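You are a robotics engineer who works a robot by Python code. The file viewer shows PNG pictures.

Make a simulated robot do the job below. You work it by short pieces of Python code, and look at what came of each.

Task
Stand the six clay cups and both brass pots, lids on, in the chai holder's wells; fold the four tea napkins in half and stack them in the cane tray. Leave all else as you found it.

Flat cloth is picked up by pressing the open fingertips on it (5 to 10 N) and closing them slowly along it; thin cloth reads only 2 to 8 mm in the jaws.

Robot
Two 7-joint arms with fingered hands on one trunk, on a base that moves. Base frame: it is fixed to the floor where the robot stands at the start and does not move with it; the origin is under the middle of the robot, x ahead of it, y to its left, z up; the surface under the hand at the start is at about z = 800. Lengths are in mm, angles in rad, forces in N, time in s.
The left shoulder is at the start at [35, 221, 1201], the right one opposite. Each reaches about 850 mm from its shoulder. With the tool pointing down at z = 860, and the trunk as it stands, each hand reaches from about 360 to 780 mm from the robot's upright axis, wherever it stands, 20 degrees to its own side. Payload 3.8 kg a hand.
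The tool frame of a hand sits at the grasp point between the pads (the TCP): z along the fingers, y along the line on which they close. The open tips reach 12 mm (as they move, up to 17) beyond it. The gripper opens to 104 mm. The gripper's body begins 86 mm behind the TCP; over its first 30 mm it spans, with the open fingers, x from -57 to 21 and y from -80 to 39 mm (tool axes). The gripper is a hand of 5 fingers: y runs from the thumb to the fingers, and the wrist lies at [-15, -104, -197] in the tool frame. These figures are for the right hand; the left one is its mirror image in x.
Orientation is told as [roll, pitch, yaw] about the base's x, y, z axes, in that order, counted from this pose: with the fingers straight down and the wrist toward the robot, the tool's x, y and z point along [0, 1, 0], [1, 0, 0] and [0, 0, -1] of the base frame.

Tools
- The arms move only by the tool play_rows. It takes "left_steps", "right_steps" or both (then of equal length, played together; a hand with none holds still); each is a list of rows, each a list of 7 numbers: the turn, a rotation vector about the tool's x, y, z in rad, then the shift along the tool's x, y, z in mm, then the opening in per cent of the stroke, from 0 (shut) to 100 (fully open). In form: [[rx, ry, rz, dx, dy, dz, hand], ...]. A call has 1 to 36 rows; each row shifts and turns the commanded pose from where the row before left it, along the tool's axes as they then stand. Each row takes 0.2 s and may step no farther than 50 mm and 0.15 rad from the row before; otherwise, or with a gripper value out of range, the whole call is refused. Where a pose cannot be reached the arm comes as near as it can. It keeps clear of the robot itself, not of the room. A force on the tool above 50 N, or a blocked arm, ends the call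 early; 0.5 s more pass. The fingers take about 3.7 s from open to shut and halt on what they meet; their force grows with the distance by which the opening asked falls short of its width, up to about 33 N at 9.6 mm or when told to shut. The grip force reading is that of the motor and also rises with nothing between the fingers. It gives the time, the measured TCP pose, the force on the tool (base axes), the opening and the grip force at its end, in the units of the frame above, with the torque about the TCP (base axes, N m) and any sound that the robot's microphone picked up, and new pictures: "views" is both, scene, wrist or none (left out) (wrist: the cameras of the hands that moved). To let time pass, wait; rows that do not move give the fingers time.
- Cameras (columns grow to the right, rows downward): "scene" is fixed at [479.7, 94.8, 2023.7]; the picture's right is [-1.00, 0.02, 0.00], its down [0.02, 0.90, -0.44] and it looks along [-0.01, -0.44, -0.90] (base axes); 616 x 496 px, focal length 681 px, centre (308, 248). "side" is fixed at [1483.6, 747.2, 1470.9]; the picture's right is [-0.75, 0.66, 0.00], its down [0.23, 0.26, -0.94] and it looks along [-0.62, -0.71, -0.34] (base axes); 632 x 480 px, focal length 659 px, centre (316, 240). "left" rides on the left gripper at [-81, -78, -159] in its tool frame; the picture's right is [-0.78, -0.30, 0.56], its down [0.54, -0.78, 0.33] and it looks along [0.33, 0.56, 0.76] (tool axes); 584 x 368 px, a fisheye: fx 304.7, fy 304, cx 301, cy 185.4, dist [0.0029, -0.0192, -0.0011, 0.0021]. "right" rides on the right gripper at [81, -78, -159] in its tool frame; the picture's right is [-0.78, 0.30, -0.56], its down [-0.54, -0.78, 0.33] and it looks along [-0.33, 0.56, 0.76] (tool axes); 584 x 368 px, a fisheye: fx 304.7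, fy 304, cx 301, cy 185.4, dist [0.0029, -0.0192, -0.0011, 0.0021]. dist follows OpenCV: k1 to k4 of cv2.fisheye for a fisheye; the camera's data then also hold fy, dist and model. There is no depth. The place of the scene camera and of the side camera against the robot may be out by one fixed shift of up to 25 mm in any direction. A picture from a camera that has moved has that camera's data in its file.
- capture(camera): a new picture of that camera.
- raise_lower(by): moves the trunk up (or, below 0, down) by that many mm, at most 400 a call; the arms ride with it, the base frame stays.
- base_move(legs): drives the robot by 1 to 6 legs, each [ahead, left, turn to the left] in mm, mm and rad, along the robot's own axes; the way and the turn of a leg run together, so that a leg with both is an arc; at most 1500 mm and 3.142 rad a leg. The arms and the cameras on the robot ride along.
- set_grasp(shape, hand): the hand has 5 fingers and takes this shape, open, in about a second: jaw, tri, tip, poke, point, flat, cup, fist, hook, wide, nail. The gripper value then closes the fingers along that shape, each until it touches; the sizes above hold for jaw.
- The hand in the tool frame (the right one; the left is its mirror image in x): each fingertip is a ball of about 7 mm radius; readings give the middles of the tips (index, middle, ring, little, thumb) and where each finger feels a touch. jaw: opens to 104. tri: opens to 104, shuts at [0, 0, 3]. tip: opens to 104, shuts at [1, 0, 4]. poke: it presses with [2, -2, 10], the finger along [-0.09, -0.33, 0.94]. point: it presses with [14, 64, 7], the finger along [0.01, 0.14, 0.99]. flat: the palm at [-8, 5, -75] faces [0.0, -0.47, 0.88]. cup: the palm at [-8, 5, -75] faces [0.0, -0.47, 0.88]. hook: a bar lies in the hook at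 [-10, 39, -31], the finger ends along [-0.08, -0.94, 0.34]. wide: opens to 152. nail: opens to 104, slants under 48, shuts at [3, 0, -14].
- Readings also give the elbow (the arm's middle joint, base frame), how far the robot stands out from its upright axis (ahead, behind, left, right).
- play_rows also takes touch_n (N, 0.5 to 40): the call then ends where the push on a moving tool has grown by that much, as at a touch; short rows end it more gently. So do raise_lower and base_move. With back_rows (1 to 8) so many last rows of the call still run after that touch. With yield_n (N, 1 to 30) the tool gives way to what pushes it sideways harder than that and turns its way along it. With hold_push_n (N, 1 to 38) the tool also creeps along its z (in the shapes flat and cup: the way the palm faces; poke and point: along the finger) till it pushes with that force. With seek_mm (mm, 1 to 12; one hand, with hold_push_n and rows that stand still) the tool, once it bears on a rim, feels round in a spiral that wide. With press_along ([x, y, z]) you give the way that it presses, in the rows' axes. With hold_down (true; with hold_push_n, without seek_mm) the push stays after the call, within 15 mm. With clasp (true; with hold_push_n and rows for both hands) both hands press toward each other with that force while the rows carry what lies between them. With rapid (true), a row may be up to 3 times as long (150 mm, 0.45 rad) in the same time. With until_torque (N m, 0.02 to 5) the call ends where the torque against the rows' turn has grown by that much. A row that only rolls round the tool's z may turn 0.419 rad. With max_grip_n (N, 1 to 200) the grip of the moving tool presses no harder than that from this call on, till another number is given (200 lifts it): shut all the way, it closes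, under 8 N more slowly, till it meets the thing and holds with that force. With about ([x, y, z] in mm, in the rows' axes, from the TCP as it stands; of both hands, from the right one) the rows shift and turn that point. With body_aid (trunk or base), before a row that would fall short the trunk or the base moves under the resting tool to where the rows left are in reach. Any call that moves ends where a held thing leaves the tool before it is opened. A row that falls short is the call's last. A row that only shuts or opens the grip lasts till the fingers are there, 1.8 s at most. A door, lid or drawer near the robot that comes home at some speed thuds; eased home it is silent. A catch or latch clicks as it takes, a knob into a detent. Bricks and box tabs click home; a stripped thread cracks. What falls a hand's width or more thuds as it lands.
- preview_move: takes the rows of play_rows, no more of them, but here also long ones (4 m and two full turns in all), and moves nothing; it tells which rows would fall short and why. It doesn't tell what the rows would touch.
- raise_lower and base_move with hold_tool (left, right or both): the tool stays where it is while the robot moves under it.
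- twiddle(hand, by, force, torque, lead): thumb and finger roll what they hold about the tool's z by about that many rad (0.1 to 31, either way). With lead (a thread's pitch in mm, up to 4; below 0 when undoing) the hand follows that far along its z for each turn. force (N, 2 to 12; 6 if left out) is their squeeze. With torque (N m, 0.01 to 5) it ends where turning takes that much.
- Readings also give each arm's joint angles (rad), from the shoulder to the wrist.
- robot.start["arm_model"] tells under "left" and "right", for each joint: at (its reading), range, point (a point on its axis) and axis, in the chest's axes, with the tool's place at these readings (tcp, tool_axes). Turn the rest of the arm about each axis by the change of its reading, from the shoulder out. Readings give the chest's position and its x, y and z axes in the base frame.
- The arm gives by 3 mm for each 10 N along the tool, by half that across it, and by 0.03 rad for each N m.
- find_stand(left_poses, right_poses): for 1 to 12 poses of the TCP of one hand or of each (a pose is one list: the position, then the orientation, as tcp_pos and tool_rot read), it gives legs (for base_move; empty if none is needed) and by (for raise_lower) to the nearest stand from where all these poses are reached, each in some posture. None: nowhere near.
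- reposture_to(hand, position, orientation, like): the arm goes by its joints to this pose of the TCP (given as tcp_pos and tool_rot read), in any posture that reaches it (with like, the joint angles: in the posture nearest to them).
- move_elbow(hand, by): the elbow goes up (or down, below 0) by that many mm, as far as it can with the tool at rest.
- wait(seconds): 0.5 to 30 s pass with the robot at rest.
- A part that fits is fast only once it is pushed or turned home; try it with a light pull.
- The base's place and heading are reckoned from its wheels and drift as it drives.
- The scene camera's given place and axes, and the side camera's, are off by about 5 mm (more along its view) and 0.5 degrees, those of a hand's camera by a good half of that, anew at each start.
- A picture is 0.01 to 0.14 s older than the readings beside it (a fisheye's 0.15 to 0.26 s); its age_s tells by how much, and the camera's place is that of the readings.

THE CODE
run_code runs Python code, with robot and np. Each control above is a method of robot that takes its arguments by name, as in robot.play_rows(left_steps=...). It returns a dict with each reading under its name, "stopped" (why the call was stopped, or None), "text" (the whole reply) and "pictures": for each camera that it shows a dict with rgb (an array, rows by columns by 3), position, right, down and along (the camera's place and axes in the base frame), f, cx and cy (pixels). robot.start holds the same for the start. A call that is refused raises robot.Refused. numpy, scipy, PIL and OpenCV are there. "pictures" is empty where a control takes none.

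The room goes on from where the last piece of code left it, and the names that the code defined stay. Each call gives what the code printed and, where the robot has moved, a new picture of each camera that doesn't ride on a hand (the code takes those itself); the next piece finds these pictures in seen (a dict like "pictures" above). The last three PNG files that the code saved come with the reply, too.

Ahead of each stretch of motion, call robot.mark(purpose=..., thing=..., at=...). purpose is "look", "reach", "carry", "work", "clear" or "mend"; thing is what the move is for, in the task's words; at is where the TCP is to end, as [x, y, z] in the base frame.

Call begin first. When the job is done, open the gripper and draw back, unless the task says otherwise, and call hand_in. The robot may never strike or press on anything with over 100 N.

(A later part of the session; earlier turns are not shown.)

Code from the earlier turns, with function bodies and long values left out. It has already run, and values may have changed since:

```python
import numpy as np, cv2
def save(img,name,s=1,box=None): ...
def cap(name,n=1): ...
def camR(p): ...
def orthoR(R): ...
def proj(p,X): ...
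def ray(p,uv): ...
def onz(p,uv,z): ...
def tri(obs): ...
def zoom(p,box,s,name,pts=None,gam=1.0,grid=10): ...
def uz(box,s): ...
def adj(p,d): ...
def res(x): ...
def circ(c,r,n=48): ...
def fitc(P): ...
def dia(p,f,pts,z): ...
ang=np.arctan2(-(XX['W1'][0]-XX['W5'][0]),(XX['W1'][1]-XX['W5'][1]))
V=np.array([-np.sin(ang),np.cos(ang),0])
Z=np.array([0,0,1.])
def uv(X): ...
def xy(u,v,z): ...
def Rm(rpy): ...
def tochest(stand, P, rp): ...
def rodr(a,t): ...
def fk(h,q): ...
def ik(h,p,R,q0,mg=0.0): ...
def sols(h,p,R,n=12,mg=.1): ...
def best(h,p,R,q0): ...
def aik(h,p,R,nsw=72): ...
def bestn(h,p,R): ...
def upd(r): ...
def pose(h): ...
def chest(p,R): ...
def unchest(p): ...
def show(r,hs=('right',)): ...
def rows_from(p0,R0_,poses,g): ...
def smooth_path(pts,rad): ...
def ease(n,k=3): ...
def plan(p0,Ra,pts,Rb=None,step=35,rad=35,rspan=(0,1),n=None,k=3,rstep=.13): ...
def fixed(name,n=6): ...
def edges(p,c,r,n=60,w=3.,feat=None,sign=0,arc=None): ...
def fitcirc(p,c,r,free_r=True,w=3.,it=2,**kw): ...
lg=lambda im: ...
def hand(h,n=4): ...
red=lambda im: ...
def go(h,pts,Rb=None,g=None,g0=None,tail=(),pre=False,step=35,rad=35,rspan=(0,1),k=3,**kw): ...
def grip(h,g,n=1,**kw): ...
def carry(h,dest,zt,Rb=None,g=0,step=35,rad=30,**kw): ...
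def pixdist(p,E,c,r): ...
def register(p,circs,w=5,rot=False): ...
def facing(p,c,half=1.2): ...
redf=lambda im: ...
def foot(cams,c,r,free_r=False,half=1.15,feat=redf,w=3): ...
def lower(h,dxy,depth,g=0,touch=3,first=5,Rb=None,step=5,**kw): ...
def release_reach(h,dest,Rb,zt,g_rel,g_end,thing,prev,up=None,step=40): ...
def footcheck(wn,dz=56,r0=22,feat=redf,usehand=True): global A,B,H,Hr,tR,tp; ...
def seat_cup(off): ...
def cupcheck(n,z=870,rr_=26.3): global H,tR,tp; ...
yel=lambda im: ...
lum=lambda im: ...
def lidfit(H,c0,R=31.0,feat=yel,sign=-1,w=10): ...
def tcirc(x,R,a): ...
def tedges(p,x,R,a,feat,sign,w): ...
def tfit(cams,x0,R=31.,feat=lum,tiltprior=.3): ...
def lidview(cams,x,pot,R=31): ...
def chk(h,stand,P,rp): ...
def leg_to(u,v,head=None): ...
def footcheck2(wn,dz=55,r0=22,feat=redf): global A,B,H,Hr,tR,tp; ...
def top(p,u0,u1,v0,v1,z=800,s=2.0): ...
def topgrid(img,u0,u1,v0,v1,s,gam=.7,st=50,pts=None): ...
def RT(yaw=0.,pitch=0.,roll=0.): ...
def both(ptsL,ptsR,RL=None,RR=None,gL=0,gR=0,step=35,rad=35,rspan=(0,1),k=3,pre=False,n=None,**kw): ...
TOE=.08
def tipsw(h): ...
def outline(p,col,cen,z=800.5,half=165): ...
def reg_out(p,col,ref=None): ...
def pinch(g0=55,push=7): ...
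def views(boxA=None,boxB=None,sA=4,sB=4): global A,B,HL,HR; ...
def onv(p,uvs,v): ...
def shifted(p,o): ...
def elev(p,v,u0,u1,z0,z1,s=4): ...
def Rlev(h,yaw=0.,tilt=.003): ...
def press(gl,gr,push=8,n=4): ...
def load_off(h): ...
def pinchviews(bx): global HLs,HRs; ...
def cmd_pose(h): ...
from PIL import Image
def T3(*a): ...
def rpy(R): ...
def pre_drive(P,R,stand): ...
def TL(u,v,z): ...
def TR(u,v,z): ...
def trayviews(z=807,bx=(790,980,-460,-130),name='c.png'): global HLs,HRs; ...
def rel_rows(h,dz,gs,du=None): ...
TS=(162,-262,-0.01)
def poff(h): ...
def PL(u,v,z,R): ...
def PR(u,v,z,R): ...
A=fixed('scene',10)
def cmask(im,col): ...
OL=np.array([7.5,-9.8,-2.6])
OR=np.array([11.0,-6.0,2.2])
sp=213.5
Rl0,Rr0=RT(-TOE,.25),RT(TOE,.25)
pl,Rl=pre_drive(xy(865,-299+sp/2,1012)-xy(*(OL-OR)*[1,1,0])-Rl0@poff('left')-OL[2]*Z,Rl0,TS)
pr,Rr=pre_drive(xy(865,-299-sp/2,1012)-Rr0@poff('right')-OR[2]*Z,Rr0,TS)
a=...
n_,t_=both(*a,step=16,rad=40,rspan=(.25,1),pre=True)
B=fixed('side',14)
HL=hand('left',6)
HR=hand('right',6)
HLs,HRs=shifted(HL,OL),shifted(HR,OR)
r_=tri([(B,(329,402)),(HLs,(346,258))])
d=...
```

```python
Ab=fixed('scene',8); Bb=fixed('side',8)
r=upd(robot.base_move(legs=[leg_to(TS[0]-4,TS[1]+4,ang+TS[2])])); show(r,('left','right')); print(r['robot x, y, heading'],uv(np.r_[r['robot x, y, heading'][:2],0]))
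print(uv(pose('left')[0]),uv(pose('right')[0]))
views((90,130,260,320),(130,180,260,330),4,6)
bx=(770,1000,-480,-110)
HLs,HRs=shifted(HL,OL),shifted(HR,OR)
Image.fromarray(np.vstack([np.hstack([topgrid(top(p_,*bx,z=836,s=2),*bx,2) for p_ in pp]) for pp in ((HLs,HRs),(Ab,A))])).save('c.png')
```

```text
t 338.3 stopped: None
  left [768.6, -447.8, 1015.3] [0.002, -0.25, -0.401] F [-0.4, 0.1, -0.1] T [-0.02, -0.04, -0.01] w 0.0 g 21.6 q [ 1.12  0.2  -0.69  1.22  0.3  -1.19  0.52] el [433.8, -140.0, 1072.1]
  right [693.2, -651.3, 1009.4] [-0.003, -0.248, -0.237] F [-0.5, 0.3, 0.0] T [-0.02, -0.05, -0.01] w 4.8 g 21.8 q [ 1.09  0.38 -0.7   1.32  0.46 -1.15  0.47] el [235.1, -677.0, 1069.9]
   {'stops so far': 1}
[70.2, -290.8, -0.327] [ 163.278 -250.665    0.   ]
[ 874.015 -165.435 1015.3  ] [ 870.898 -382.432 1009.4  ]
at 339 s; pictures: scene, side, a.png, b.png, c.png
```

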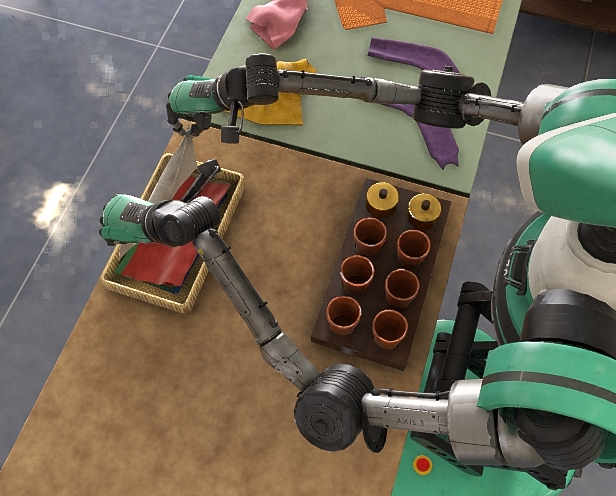

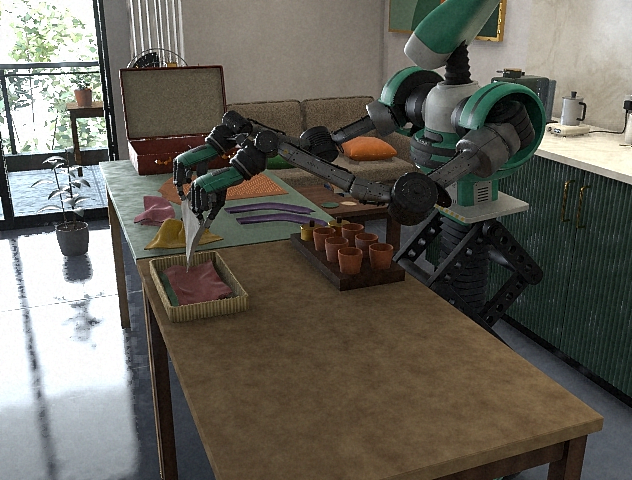

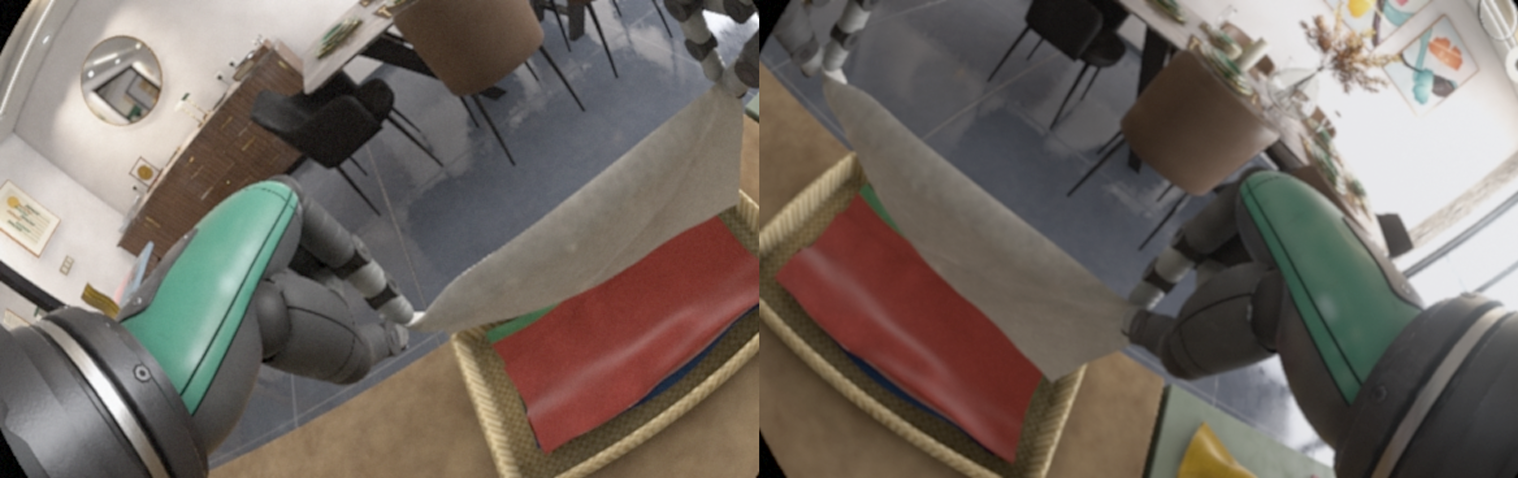

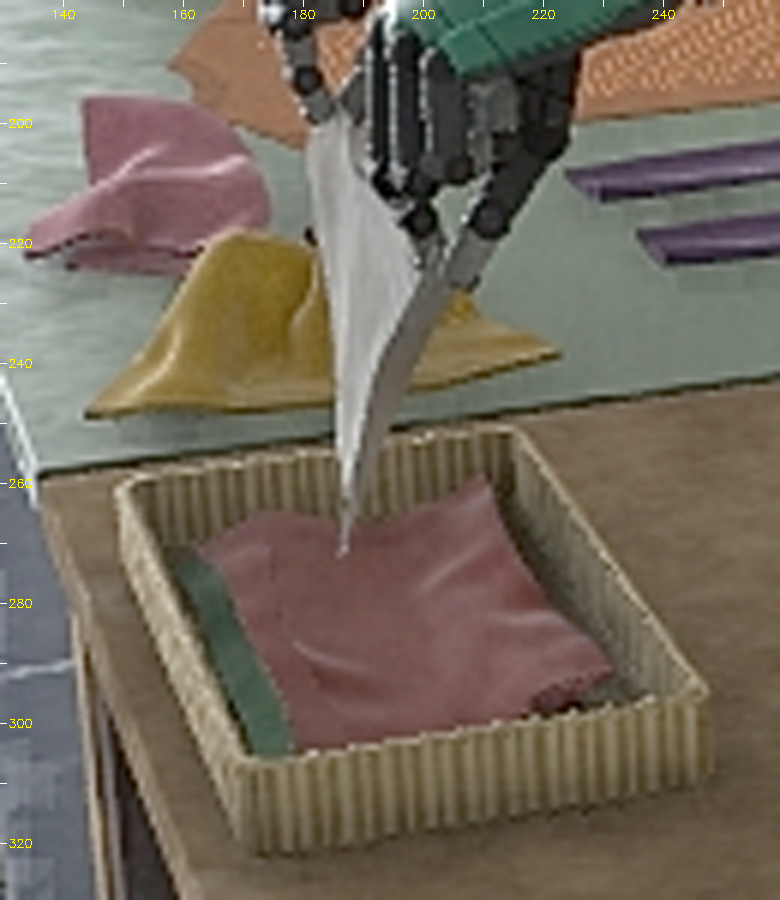

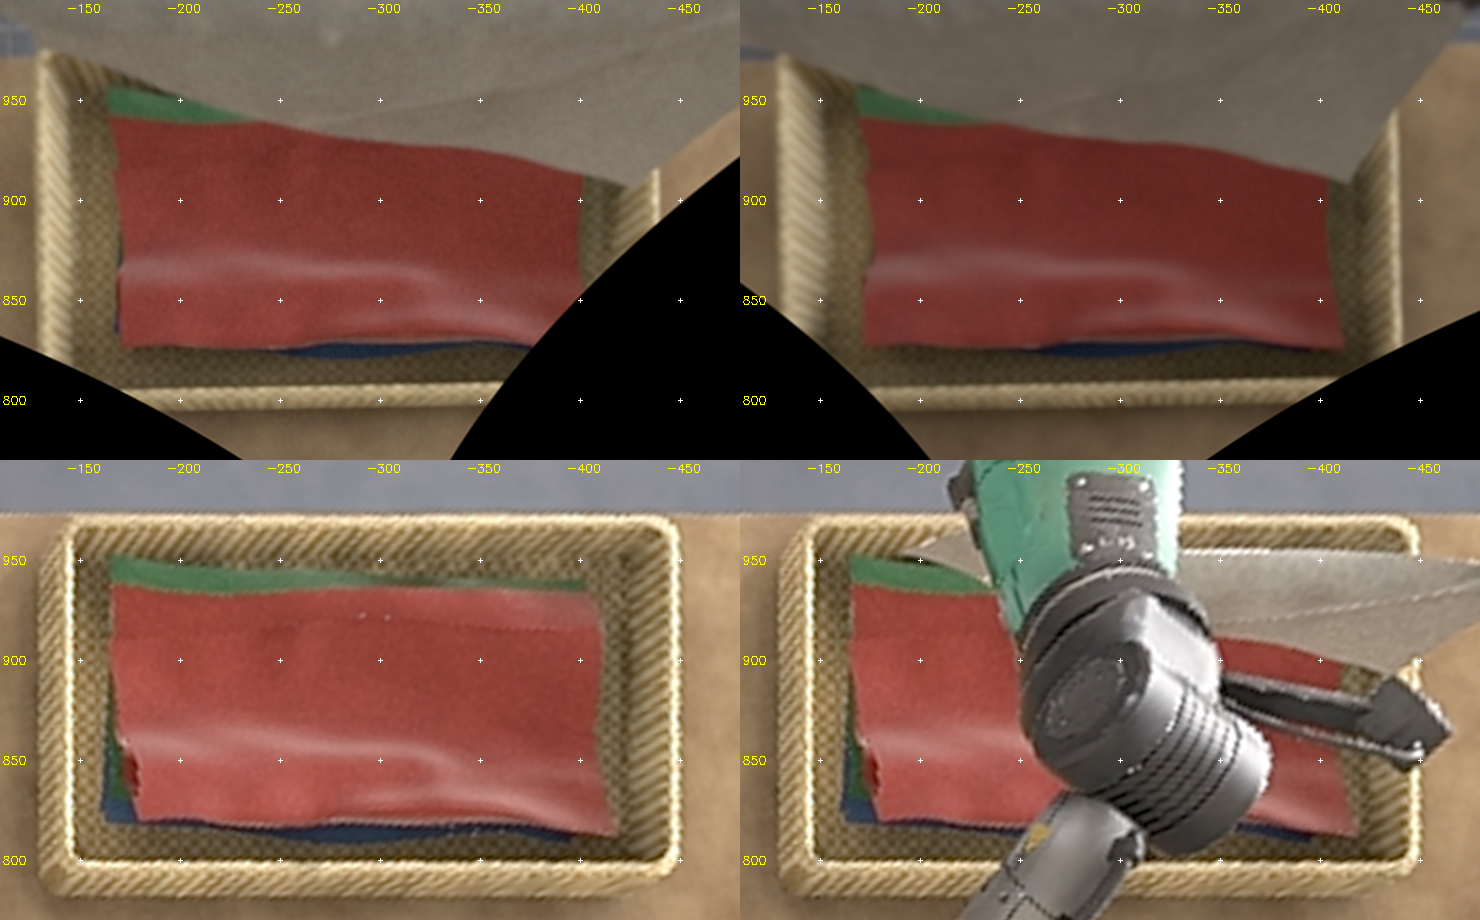

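```python
OL=OL+[-8,-12,0]; OR=OR+[-9.5,-11,0]
HLs,HRs=shifted(HL,OL),shifted(HR,OR)
for nm,a in dict(redR=[(Bb,(210,259)),(Ab,(229.5,184)),(HRs,((1015-759)/1.3,460/1.3))],redL=[(Bb,(231.5,291)),(Ab,(181,285.5)),(HLs,(541/1.3,452/1.3)),(HRs,((777-759)/1.3,277/1.3))],redFL=[(Ab,(121,274)),(HLs,(495/1.3,345/1.3)),(HRs,((860-759)/1.3,190/1.3))],redFR=[(Ab,(173,173)),(Bb,(162,270))],whL=[(B,(186.5,272)),(HLs,(346,258))],whR=[(HLs,(568,156)),(HRs,(223,293))]).items():
    r_=tri(a); print(nm,r_[1],uv(r_[0]))
print(uv(tipsw('left'))[[0,4]].mean(0)+OL,uv(tipsw('right'))[[0,4]].mean(0)+OR)
Rl0,Rr0=RT(.12,.25),RT(.26,.38)
a=([PL(885,-197,985,Rl0),PL(895,-200,955,Rl0),PL(895,-200,930,Rl0),PL(884,-199,917,Rl0)],[PR(915,-406,995,Rr0),PR(936,-407.5,975,Rr0),PR(936,-407.5,950,Rr0),PR(918,-407.5,935,Rr0)],Rl0,Rr0)
n_,t_=both(*a,step=10,rad=12,rspan=(0,.55),pre=True); print(n_,t_[:300])
```

```text
redR [array([-1.2, -0.2]), array([-0.2, -0.7]), array([-3.3,  2.2])] [ 818.42  -424.859  824.976]
redL [array([0.3, 0.6]), array([-0.2, -0.8]), array([ 1.9, -0.2]), array([-1.2, -2.1])] [ 820.934 -181.755  833.946]
redFL [array([ 0.2, -0.1]), array([-1.9, -1.1]), array([-0.6,  1.9])] [ 945.286 -172.589  815.914]
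redFR [array([-0.1, -0.1]), array([0.1, 0. ])] [ 942.454 -416.821  815.077]
whL [array([0.6, 0.3]), array([-0.3, -1.3])] [ 922.727 -167.606  903.508]
whR [array([0. , 0.1]), array([ 0. , -0.1])] [ 871.343 -406.187  893.315]
[ 868.913 -185.699 1008.823] [ 871.092 -398.269 1008.719]
15 every row is in reach
left fingertips at the last pose, as now bent (base frame): [[778.0, -468.0, 919.0], [765.0, -453.0, 978.0], [765.0, -437.0, 983.0], [765.0, -425.0, 988.0], [771.0, -458.0, 915.0]]
right fingertips at the last pose, as now bent (base frame): [[741.0, -675.0, 933.0], [711.0, -68
at 339 s; pictures: scene, side
```

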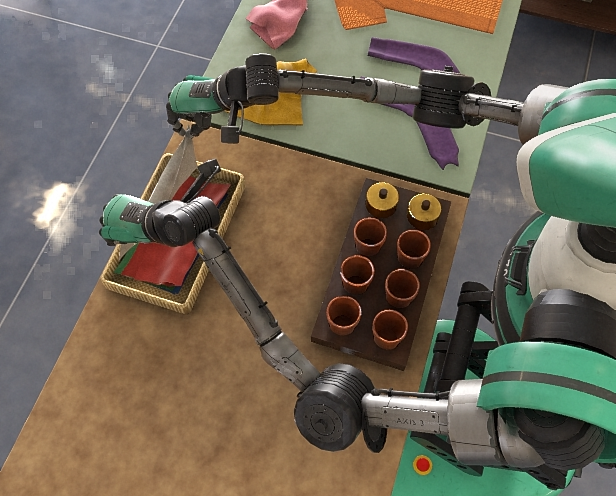

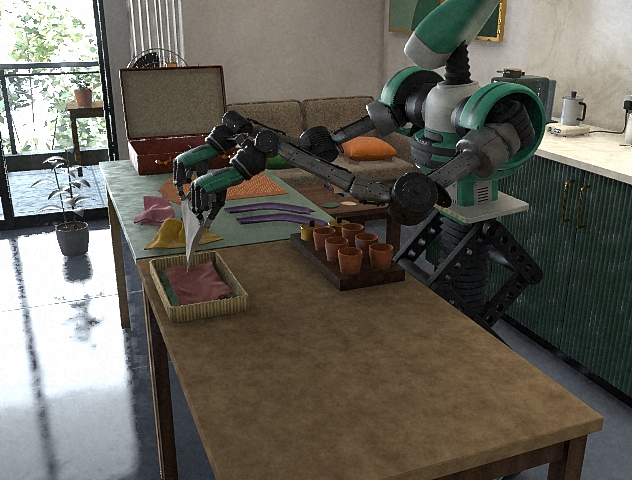

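```python
a=([PL(885,-197,985,Rl0),PL(895,-201,950,Rl0),PL(895,-201,924,Rl0),PL(884,-200,910,Rl0)],[PR(915,-406,990,Rr0),PR(936,-408.5,965,Rr0),PR(936,-408.5,936,Rr0),PR(917,-409,919,Rr0)],Rl0,Rr0)
r=both(*a,step=10,rad=12,rspan=(0,.55))
views((90,130,260,320),(130,200,260,330),4,6)
```

```text
t 342.2 stopped: None
  left [779.0, -465.4, 913.9] [0.001, -0.245, -0.218] F [-0.3, 0.3, 0.1] T [-0.03, -0.05, -0.02] w 2.2 g 3.3 q [ 1.06  0.06 -0.75  0.96  0.05 -1.04  0.79] el [414.9, -176.0, 1054.8]
  right [733.4, -676.9, 917.6] [0.0, -0.381, -0.082] F [0.0, 0.2, 0.3] T [-0.04, 0.05, -0.03] w 4.8 g 21.9 q [ 1.01  0.33 -0.69  1.    0.6  -0.66  0.14] el [234.0, -661.0, 1048.9]
   {"left joints allow a turn about the tool's z of": [1.047, -0.698], "right joints allow a turn about the tool's z of": [1.396, -0.698], 'stops so far': 1}
at 342 s; pictures: scene, side, a.png, b.png, c.png
```

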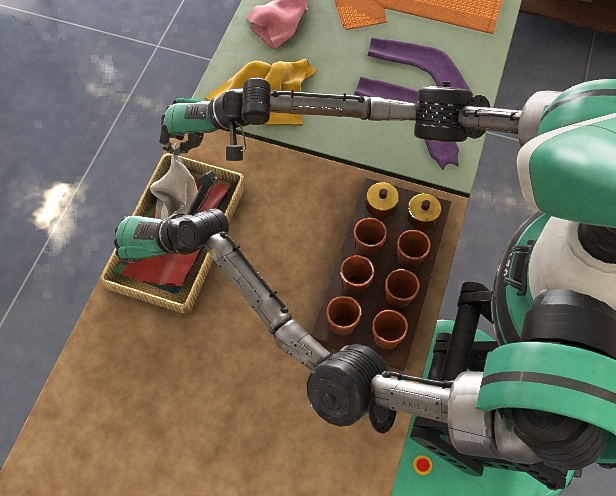

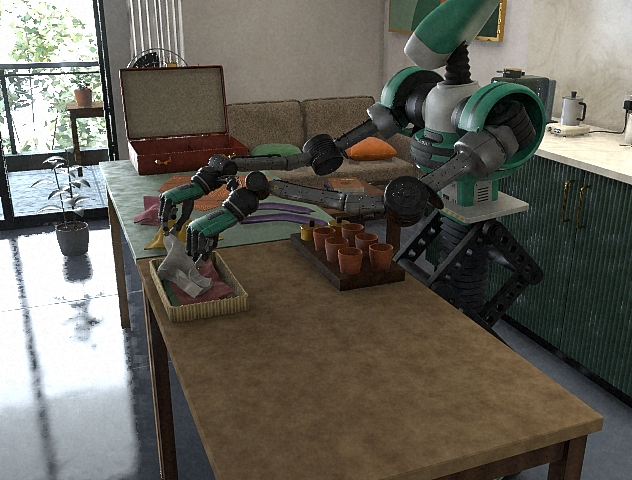

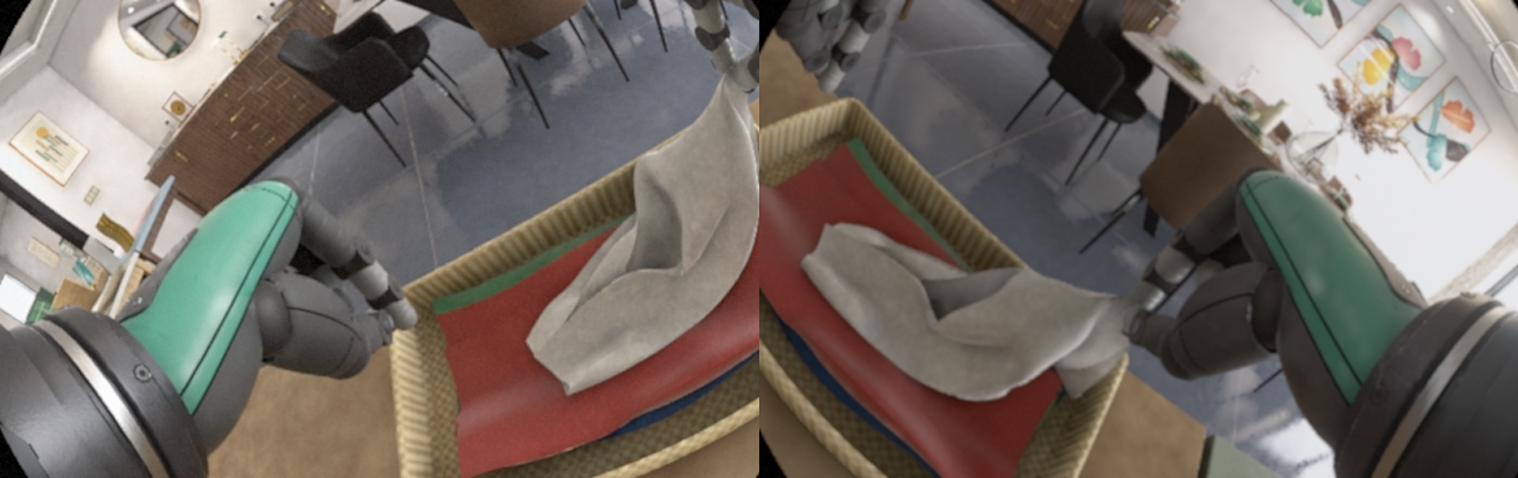

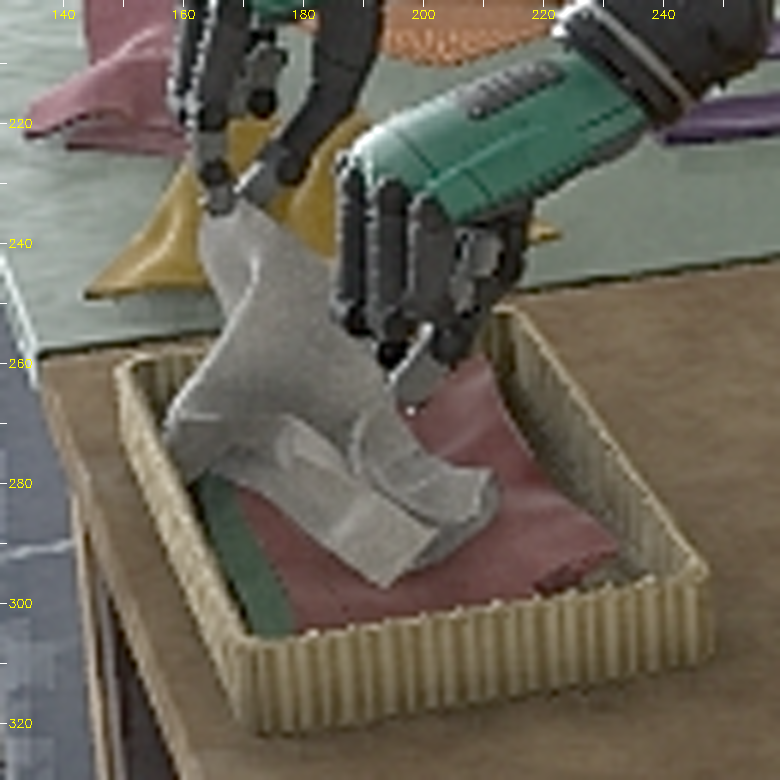

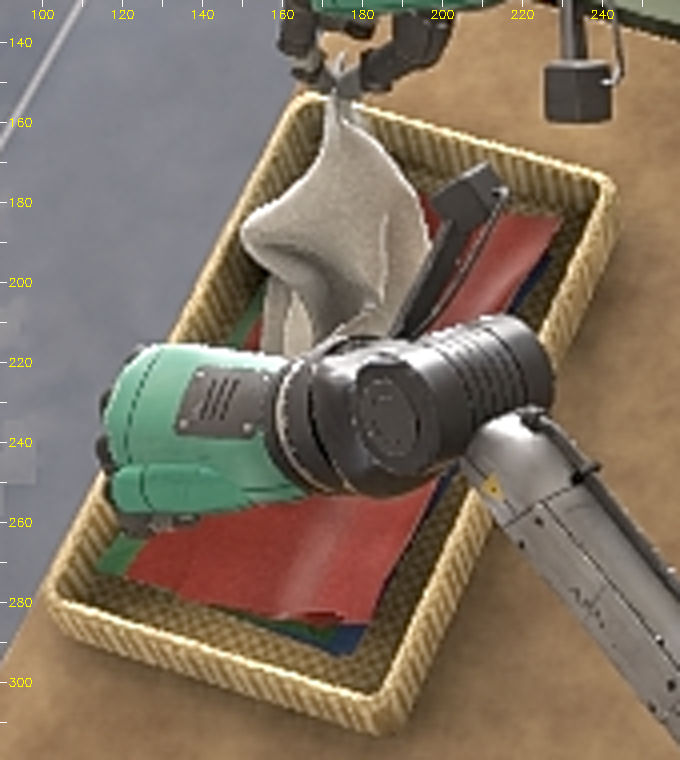

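```python
robot.mark(purpose='mend',thing='white tea napkin',at=[float(x) for x in xy(740,-350,1135)])
Rl1,Rr1=RT(-.05,.15,-.7),RT(.1,.35,0)
a=([TL(870,-150,945),TL(800,-110,950),TL(750,-110,935)],[TR(890,-365,1000),TR(850,-335,1110),TR(745,-355,1135)],Rl1,Rr1,[45,45],0)
n_,t_=both(*a,step=16,rad=40,pre=True); print(n_,t_[:300])
if t_.startswith('every'):
    r=both(*a,step=16,rad=40)
    views((130,90,360,340),(170,120,340,330),4,5)
```

```text
22 every row is in reach
left fingertips at the last pose, as now bent (base frame): [[672.0, -337.0, 939.0], [685.0, -292.0, 972.0], [691.0, -276.0, 967.0], [695.0, -264.0, 963.0], [680.0, -329.0, 934.0]]
right fingertips at the last pose, as now bent (base frame): [[594.0, -567.0, 1132.0], [564.0, -5
t 347.0 stopped: None
  left [678.4, -333.5, 937.5] [-0.7, -0.153, -0.389] F [0.0, 0.6, -0.4] T [-0.11, -0.01, -0.05] w 47.5 g 0.1 q [ 0.5   0.58 -0.28  1.64  1.12 -0.94  0.34] el [343.9, 11.0, 984.1]
  right [587.3, -567.1, 1133.0] [-0.002, -0.349, -0.236] F [-0.3, 0.2, -0.2] T [-0.02, -0.03, -0.02] w 4.8 g 22.0 q [ 1.06  0.44 -0.62  1.94  0.4  -1.61  0.65] el [223.1, -689.8, 1067.0]
   {"left joints allow a turn about the tool's z of": [1.571, -2.618], "right joints allow a turn about the tool's z of": [0.698, -3.491], 'stops so far': 1}
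at 349 s; pictures: scene, side, a.png, b.png, c.png
```

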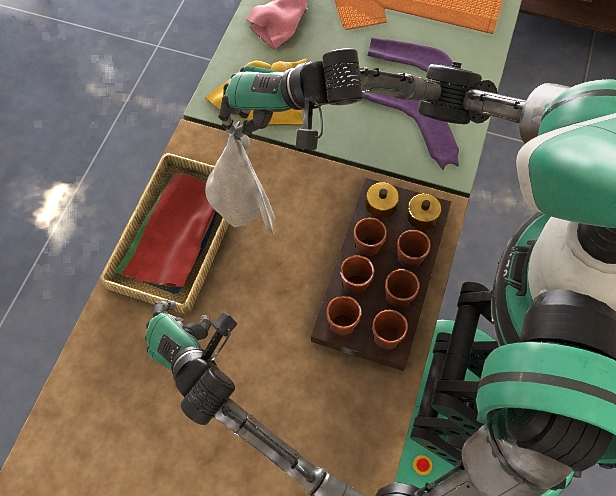

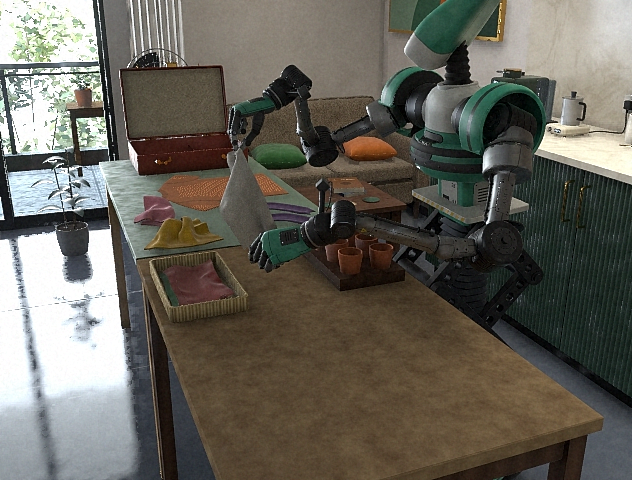

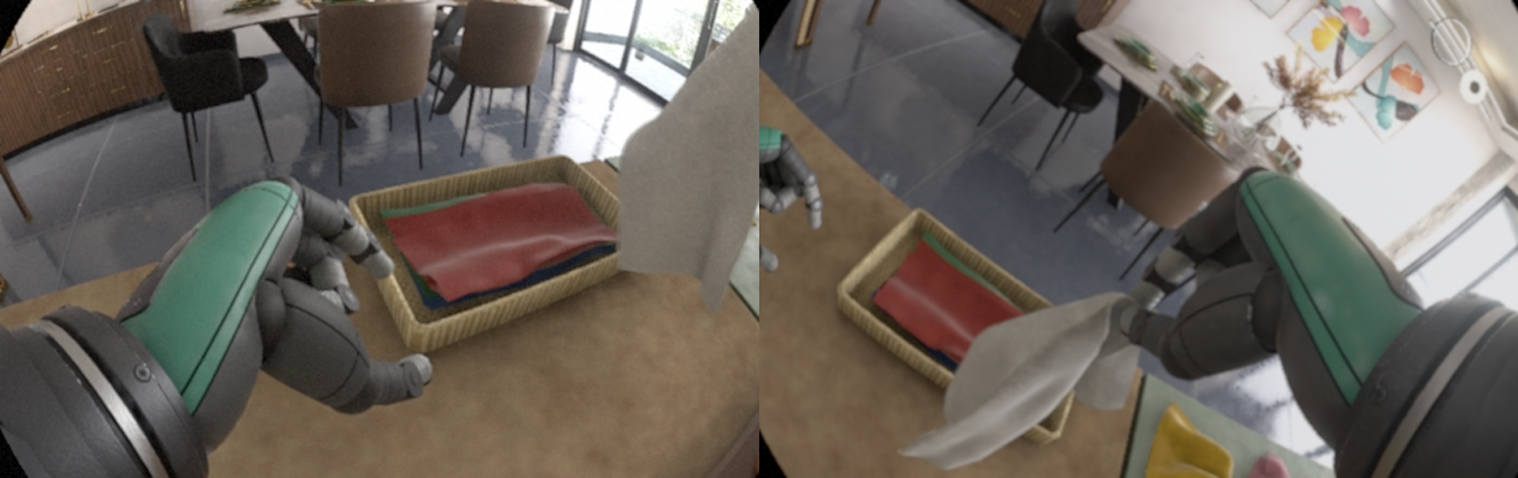

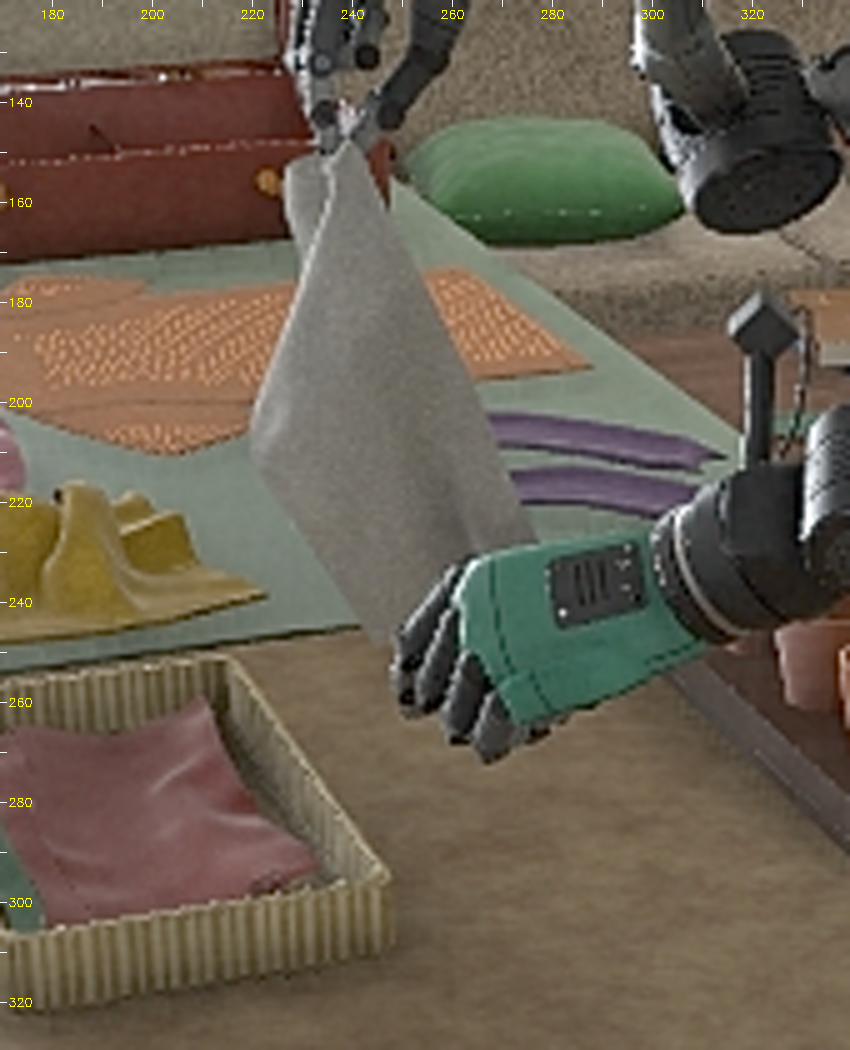

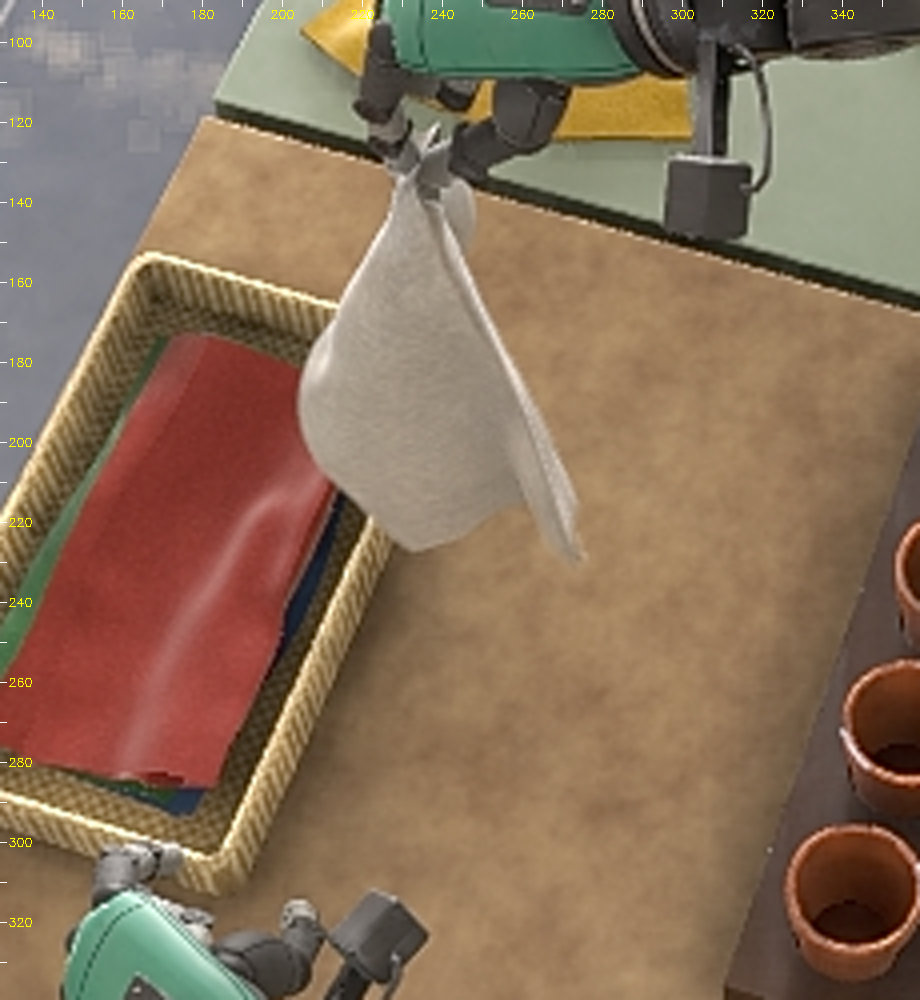

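```python
A=fixed('scene',12);B=fixed('side',12);HL=hand('left',8);HR=hand('right',8)
zoom(A,(190,115,290,245),8,'a.png',gam=1.2); zoom(HL,(460,0,584,260),4,'b.png',gam=.9); zoom(HR,(90,200,320,368),5,'c.png',gam=.8)
HLs,HRs=shifted(HL,OL),shifted(HR,OR)
P0=uv(tipsw('right'))[[0,4]].mean(0)+OR; print(P0)
Q={}
for nm,a in dict(tip=[(A,(275,229.5)),(HLs,(714/1.3,310/1.3)),(HRs,((898-759)/1.3,453/1.3))],cor=[(A,(233,227)),(HLs,(620/1.3,268/1.3))]).items():
    r_=tri(a); Q[nm]=uv(r_[0]); print(nm,r_[1],Q[nm],np.linalg.norm(Q[nm]-P0),proj(B,r_[0]),proj(HRs,r_[0]))
print(np.linalg.norm(Q['tip']-Q['cor']))
```

```text
[ 743.447 -354.233 1132.216]
tip [array([-0.7,  0.7]), array([2.1, 1.8]), array([ 1.7, -0.8])] [ 669.422 -297.394  937.079] 216.30671489927101 [[277.178 226.436]] [[108.663 347.653]]
cor [array([0.5, 0. ]), array([-0.6, -0.6])] [ 754.767 -302.098  890.52 ] 247.51329992071706 [[244.161 247.761]] [[139.534 299.093]]
97.3328751208688
at 351 s; pictures: a.png, b.png, c.png
```

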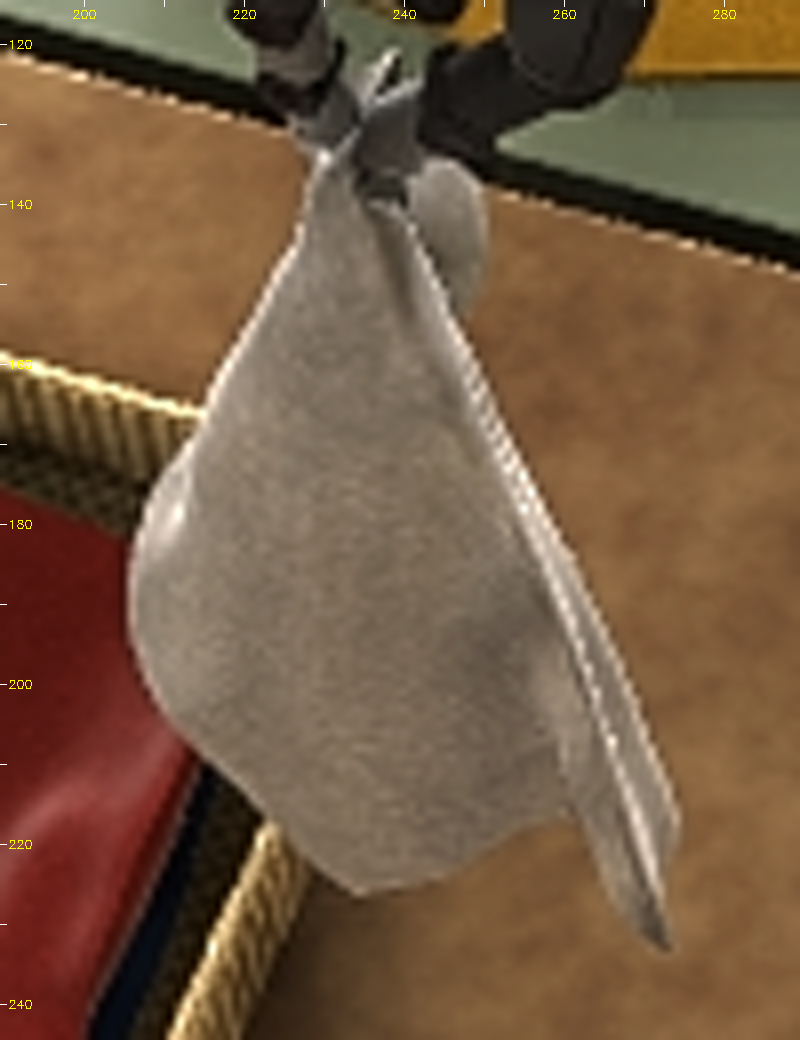

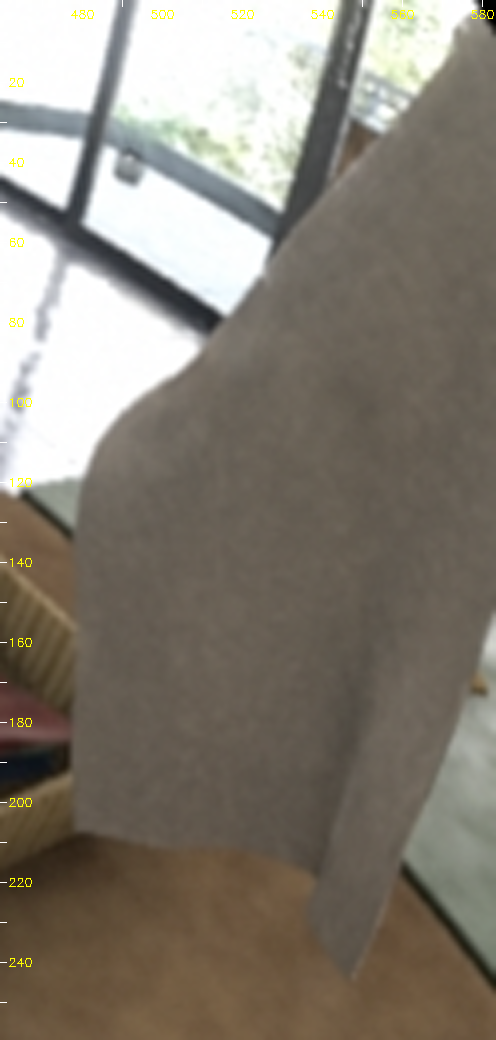

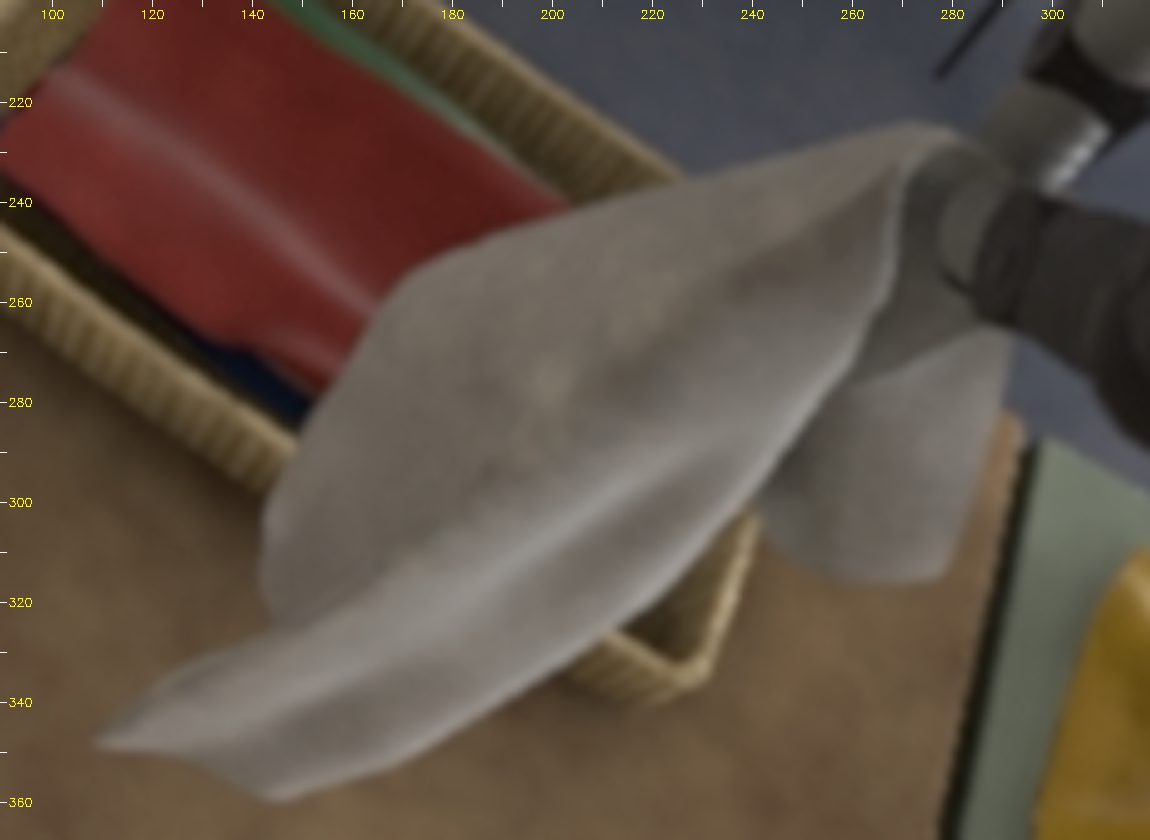

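```python
Rl2,Rr2=RT(1.0,0,-1.0),RT(-.45,.35,0)
print(np.round(uv(Rl2.T),2))
a=([TL(700,-115,985),TL(655,-150,1025)],[TR(770,-290,1150)],Rl2,Rr2,45,0)
n_,t_=both(*a,step=14,rad=40,pre=True); print(n_,t_[:500])
a2=([TL(700,-115,985),TL(655,-150,1025),TL(752,-215,965)],[TR(770,-290,1150)],Rl2,Rr2,45,0)
print(both(*a2,step=14,rad=10,rspan=(0,.5),pre=True)[1][:300])
```

```text
[[-0.45  0.29 -0.84]
 [ 0.54  0.84  0.  ]
 [ 0.71 -0.45 -0.54]]
12 every row is in reach
left fingertips at the last pose, as now bent (base frame): [[601.0, -324.0, 1025.0], [544.0, -307.0, 1045.0], [532.0, -297.0, 1036.0], [524.0, -288.0, 1030.0], [551.0, -361.0, 1026.0]]
right fingertips at the last pose, as now bent (base frame): [[639.0, -517.0, 1147.0], [612.0, -504.0, 1203.0], [598.0, -513.0, 1208.0], [586.0, -519.0, 1212.0], [630.0, -509.0, 1144.0]]
every row is in reach
left fingertips at the last pose, as now bent (base frame): [[671.0, -417.0, 965.0], [614.0, -401.0, 985.0], [602.0, -391.0, 976.0], [594.0, -382.0, 970.0], [621.0, -455.0, 966.0]]
right fingertips at the last pose, as now bent (base frame): [[639.0, -517.0, 1147.0], [613.0, -5
at 351 s; pictures: scene, side
```

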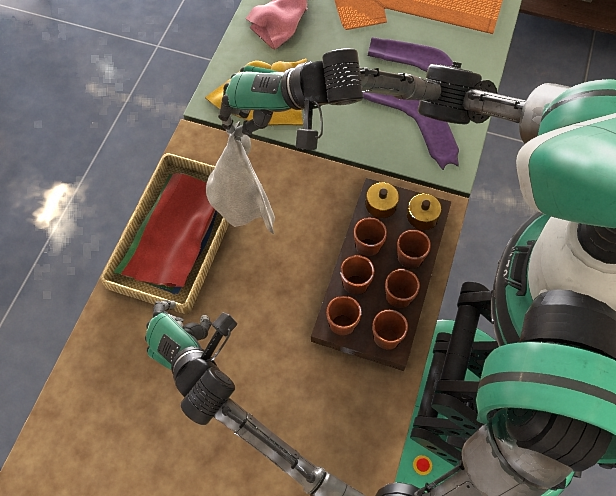

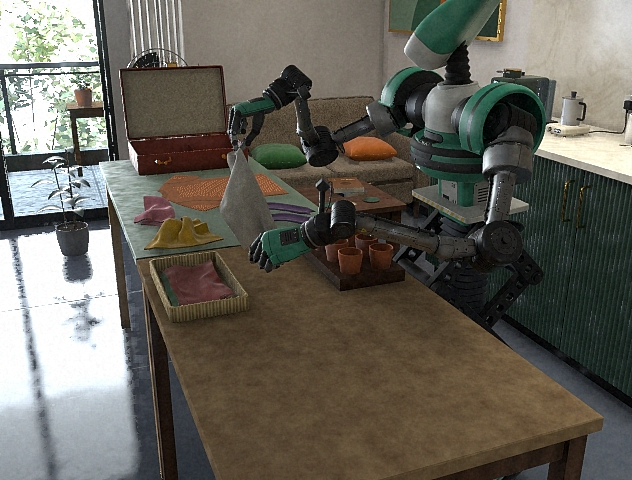

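```python
r=both(*a,step=12,rad=40)
views((130,110,360,360),(170,110,340,330),4,5)
```

```text
t 353.7 stopped: None
  left [574.6, -339.5, 1027.7] [-1.003, -0.003, 0.658] F [-0.7, 0.0, -0.6] T [-0.06, -0.16, -0.01] w 47.5 g 0.2 q [ 0.15  0.21 -0.43  2.39 -0.4  -1.4   1.74] el [231.8, -60.0, 914.1]
  right [634.0, -514.4, 1148.2] [0.002, -0.347, -0.787] F [-0.4, 0.1, 0.1] T [-0.01, -0.03, 0.02] w 4.8 g 21.9 q [ 1.35  0.07 -0.9   1.49  0.04 -1.92  1.1 ] el [301.1, -602.1, 1127.8]
   {"left joints allow a turn about the tool's z of": [6.109, -0.698], "right joints allow a turn about the tool's z of": [0.175, -2.618], 'stops so far': 1}
at 355 s; pictures: scene, side, a.png, b.png, c.png
```

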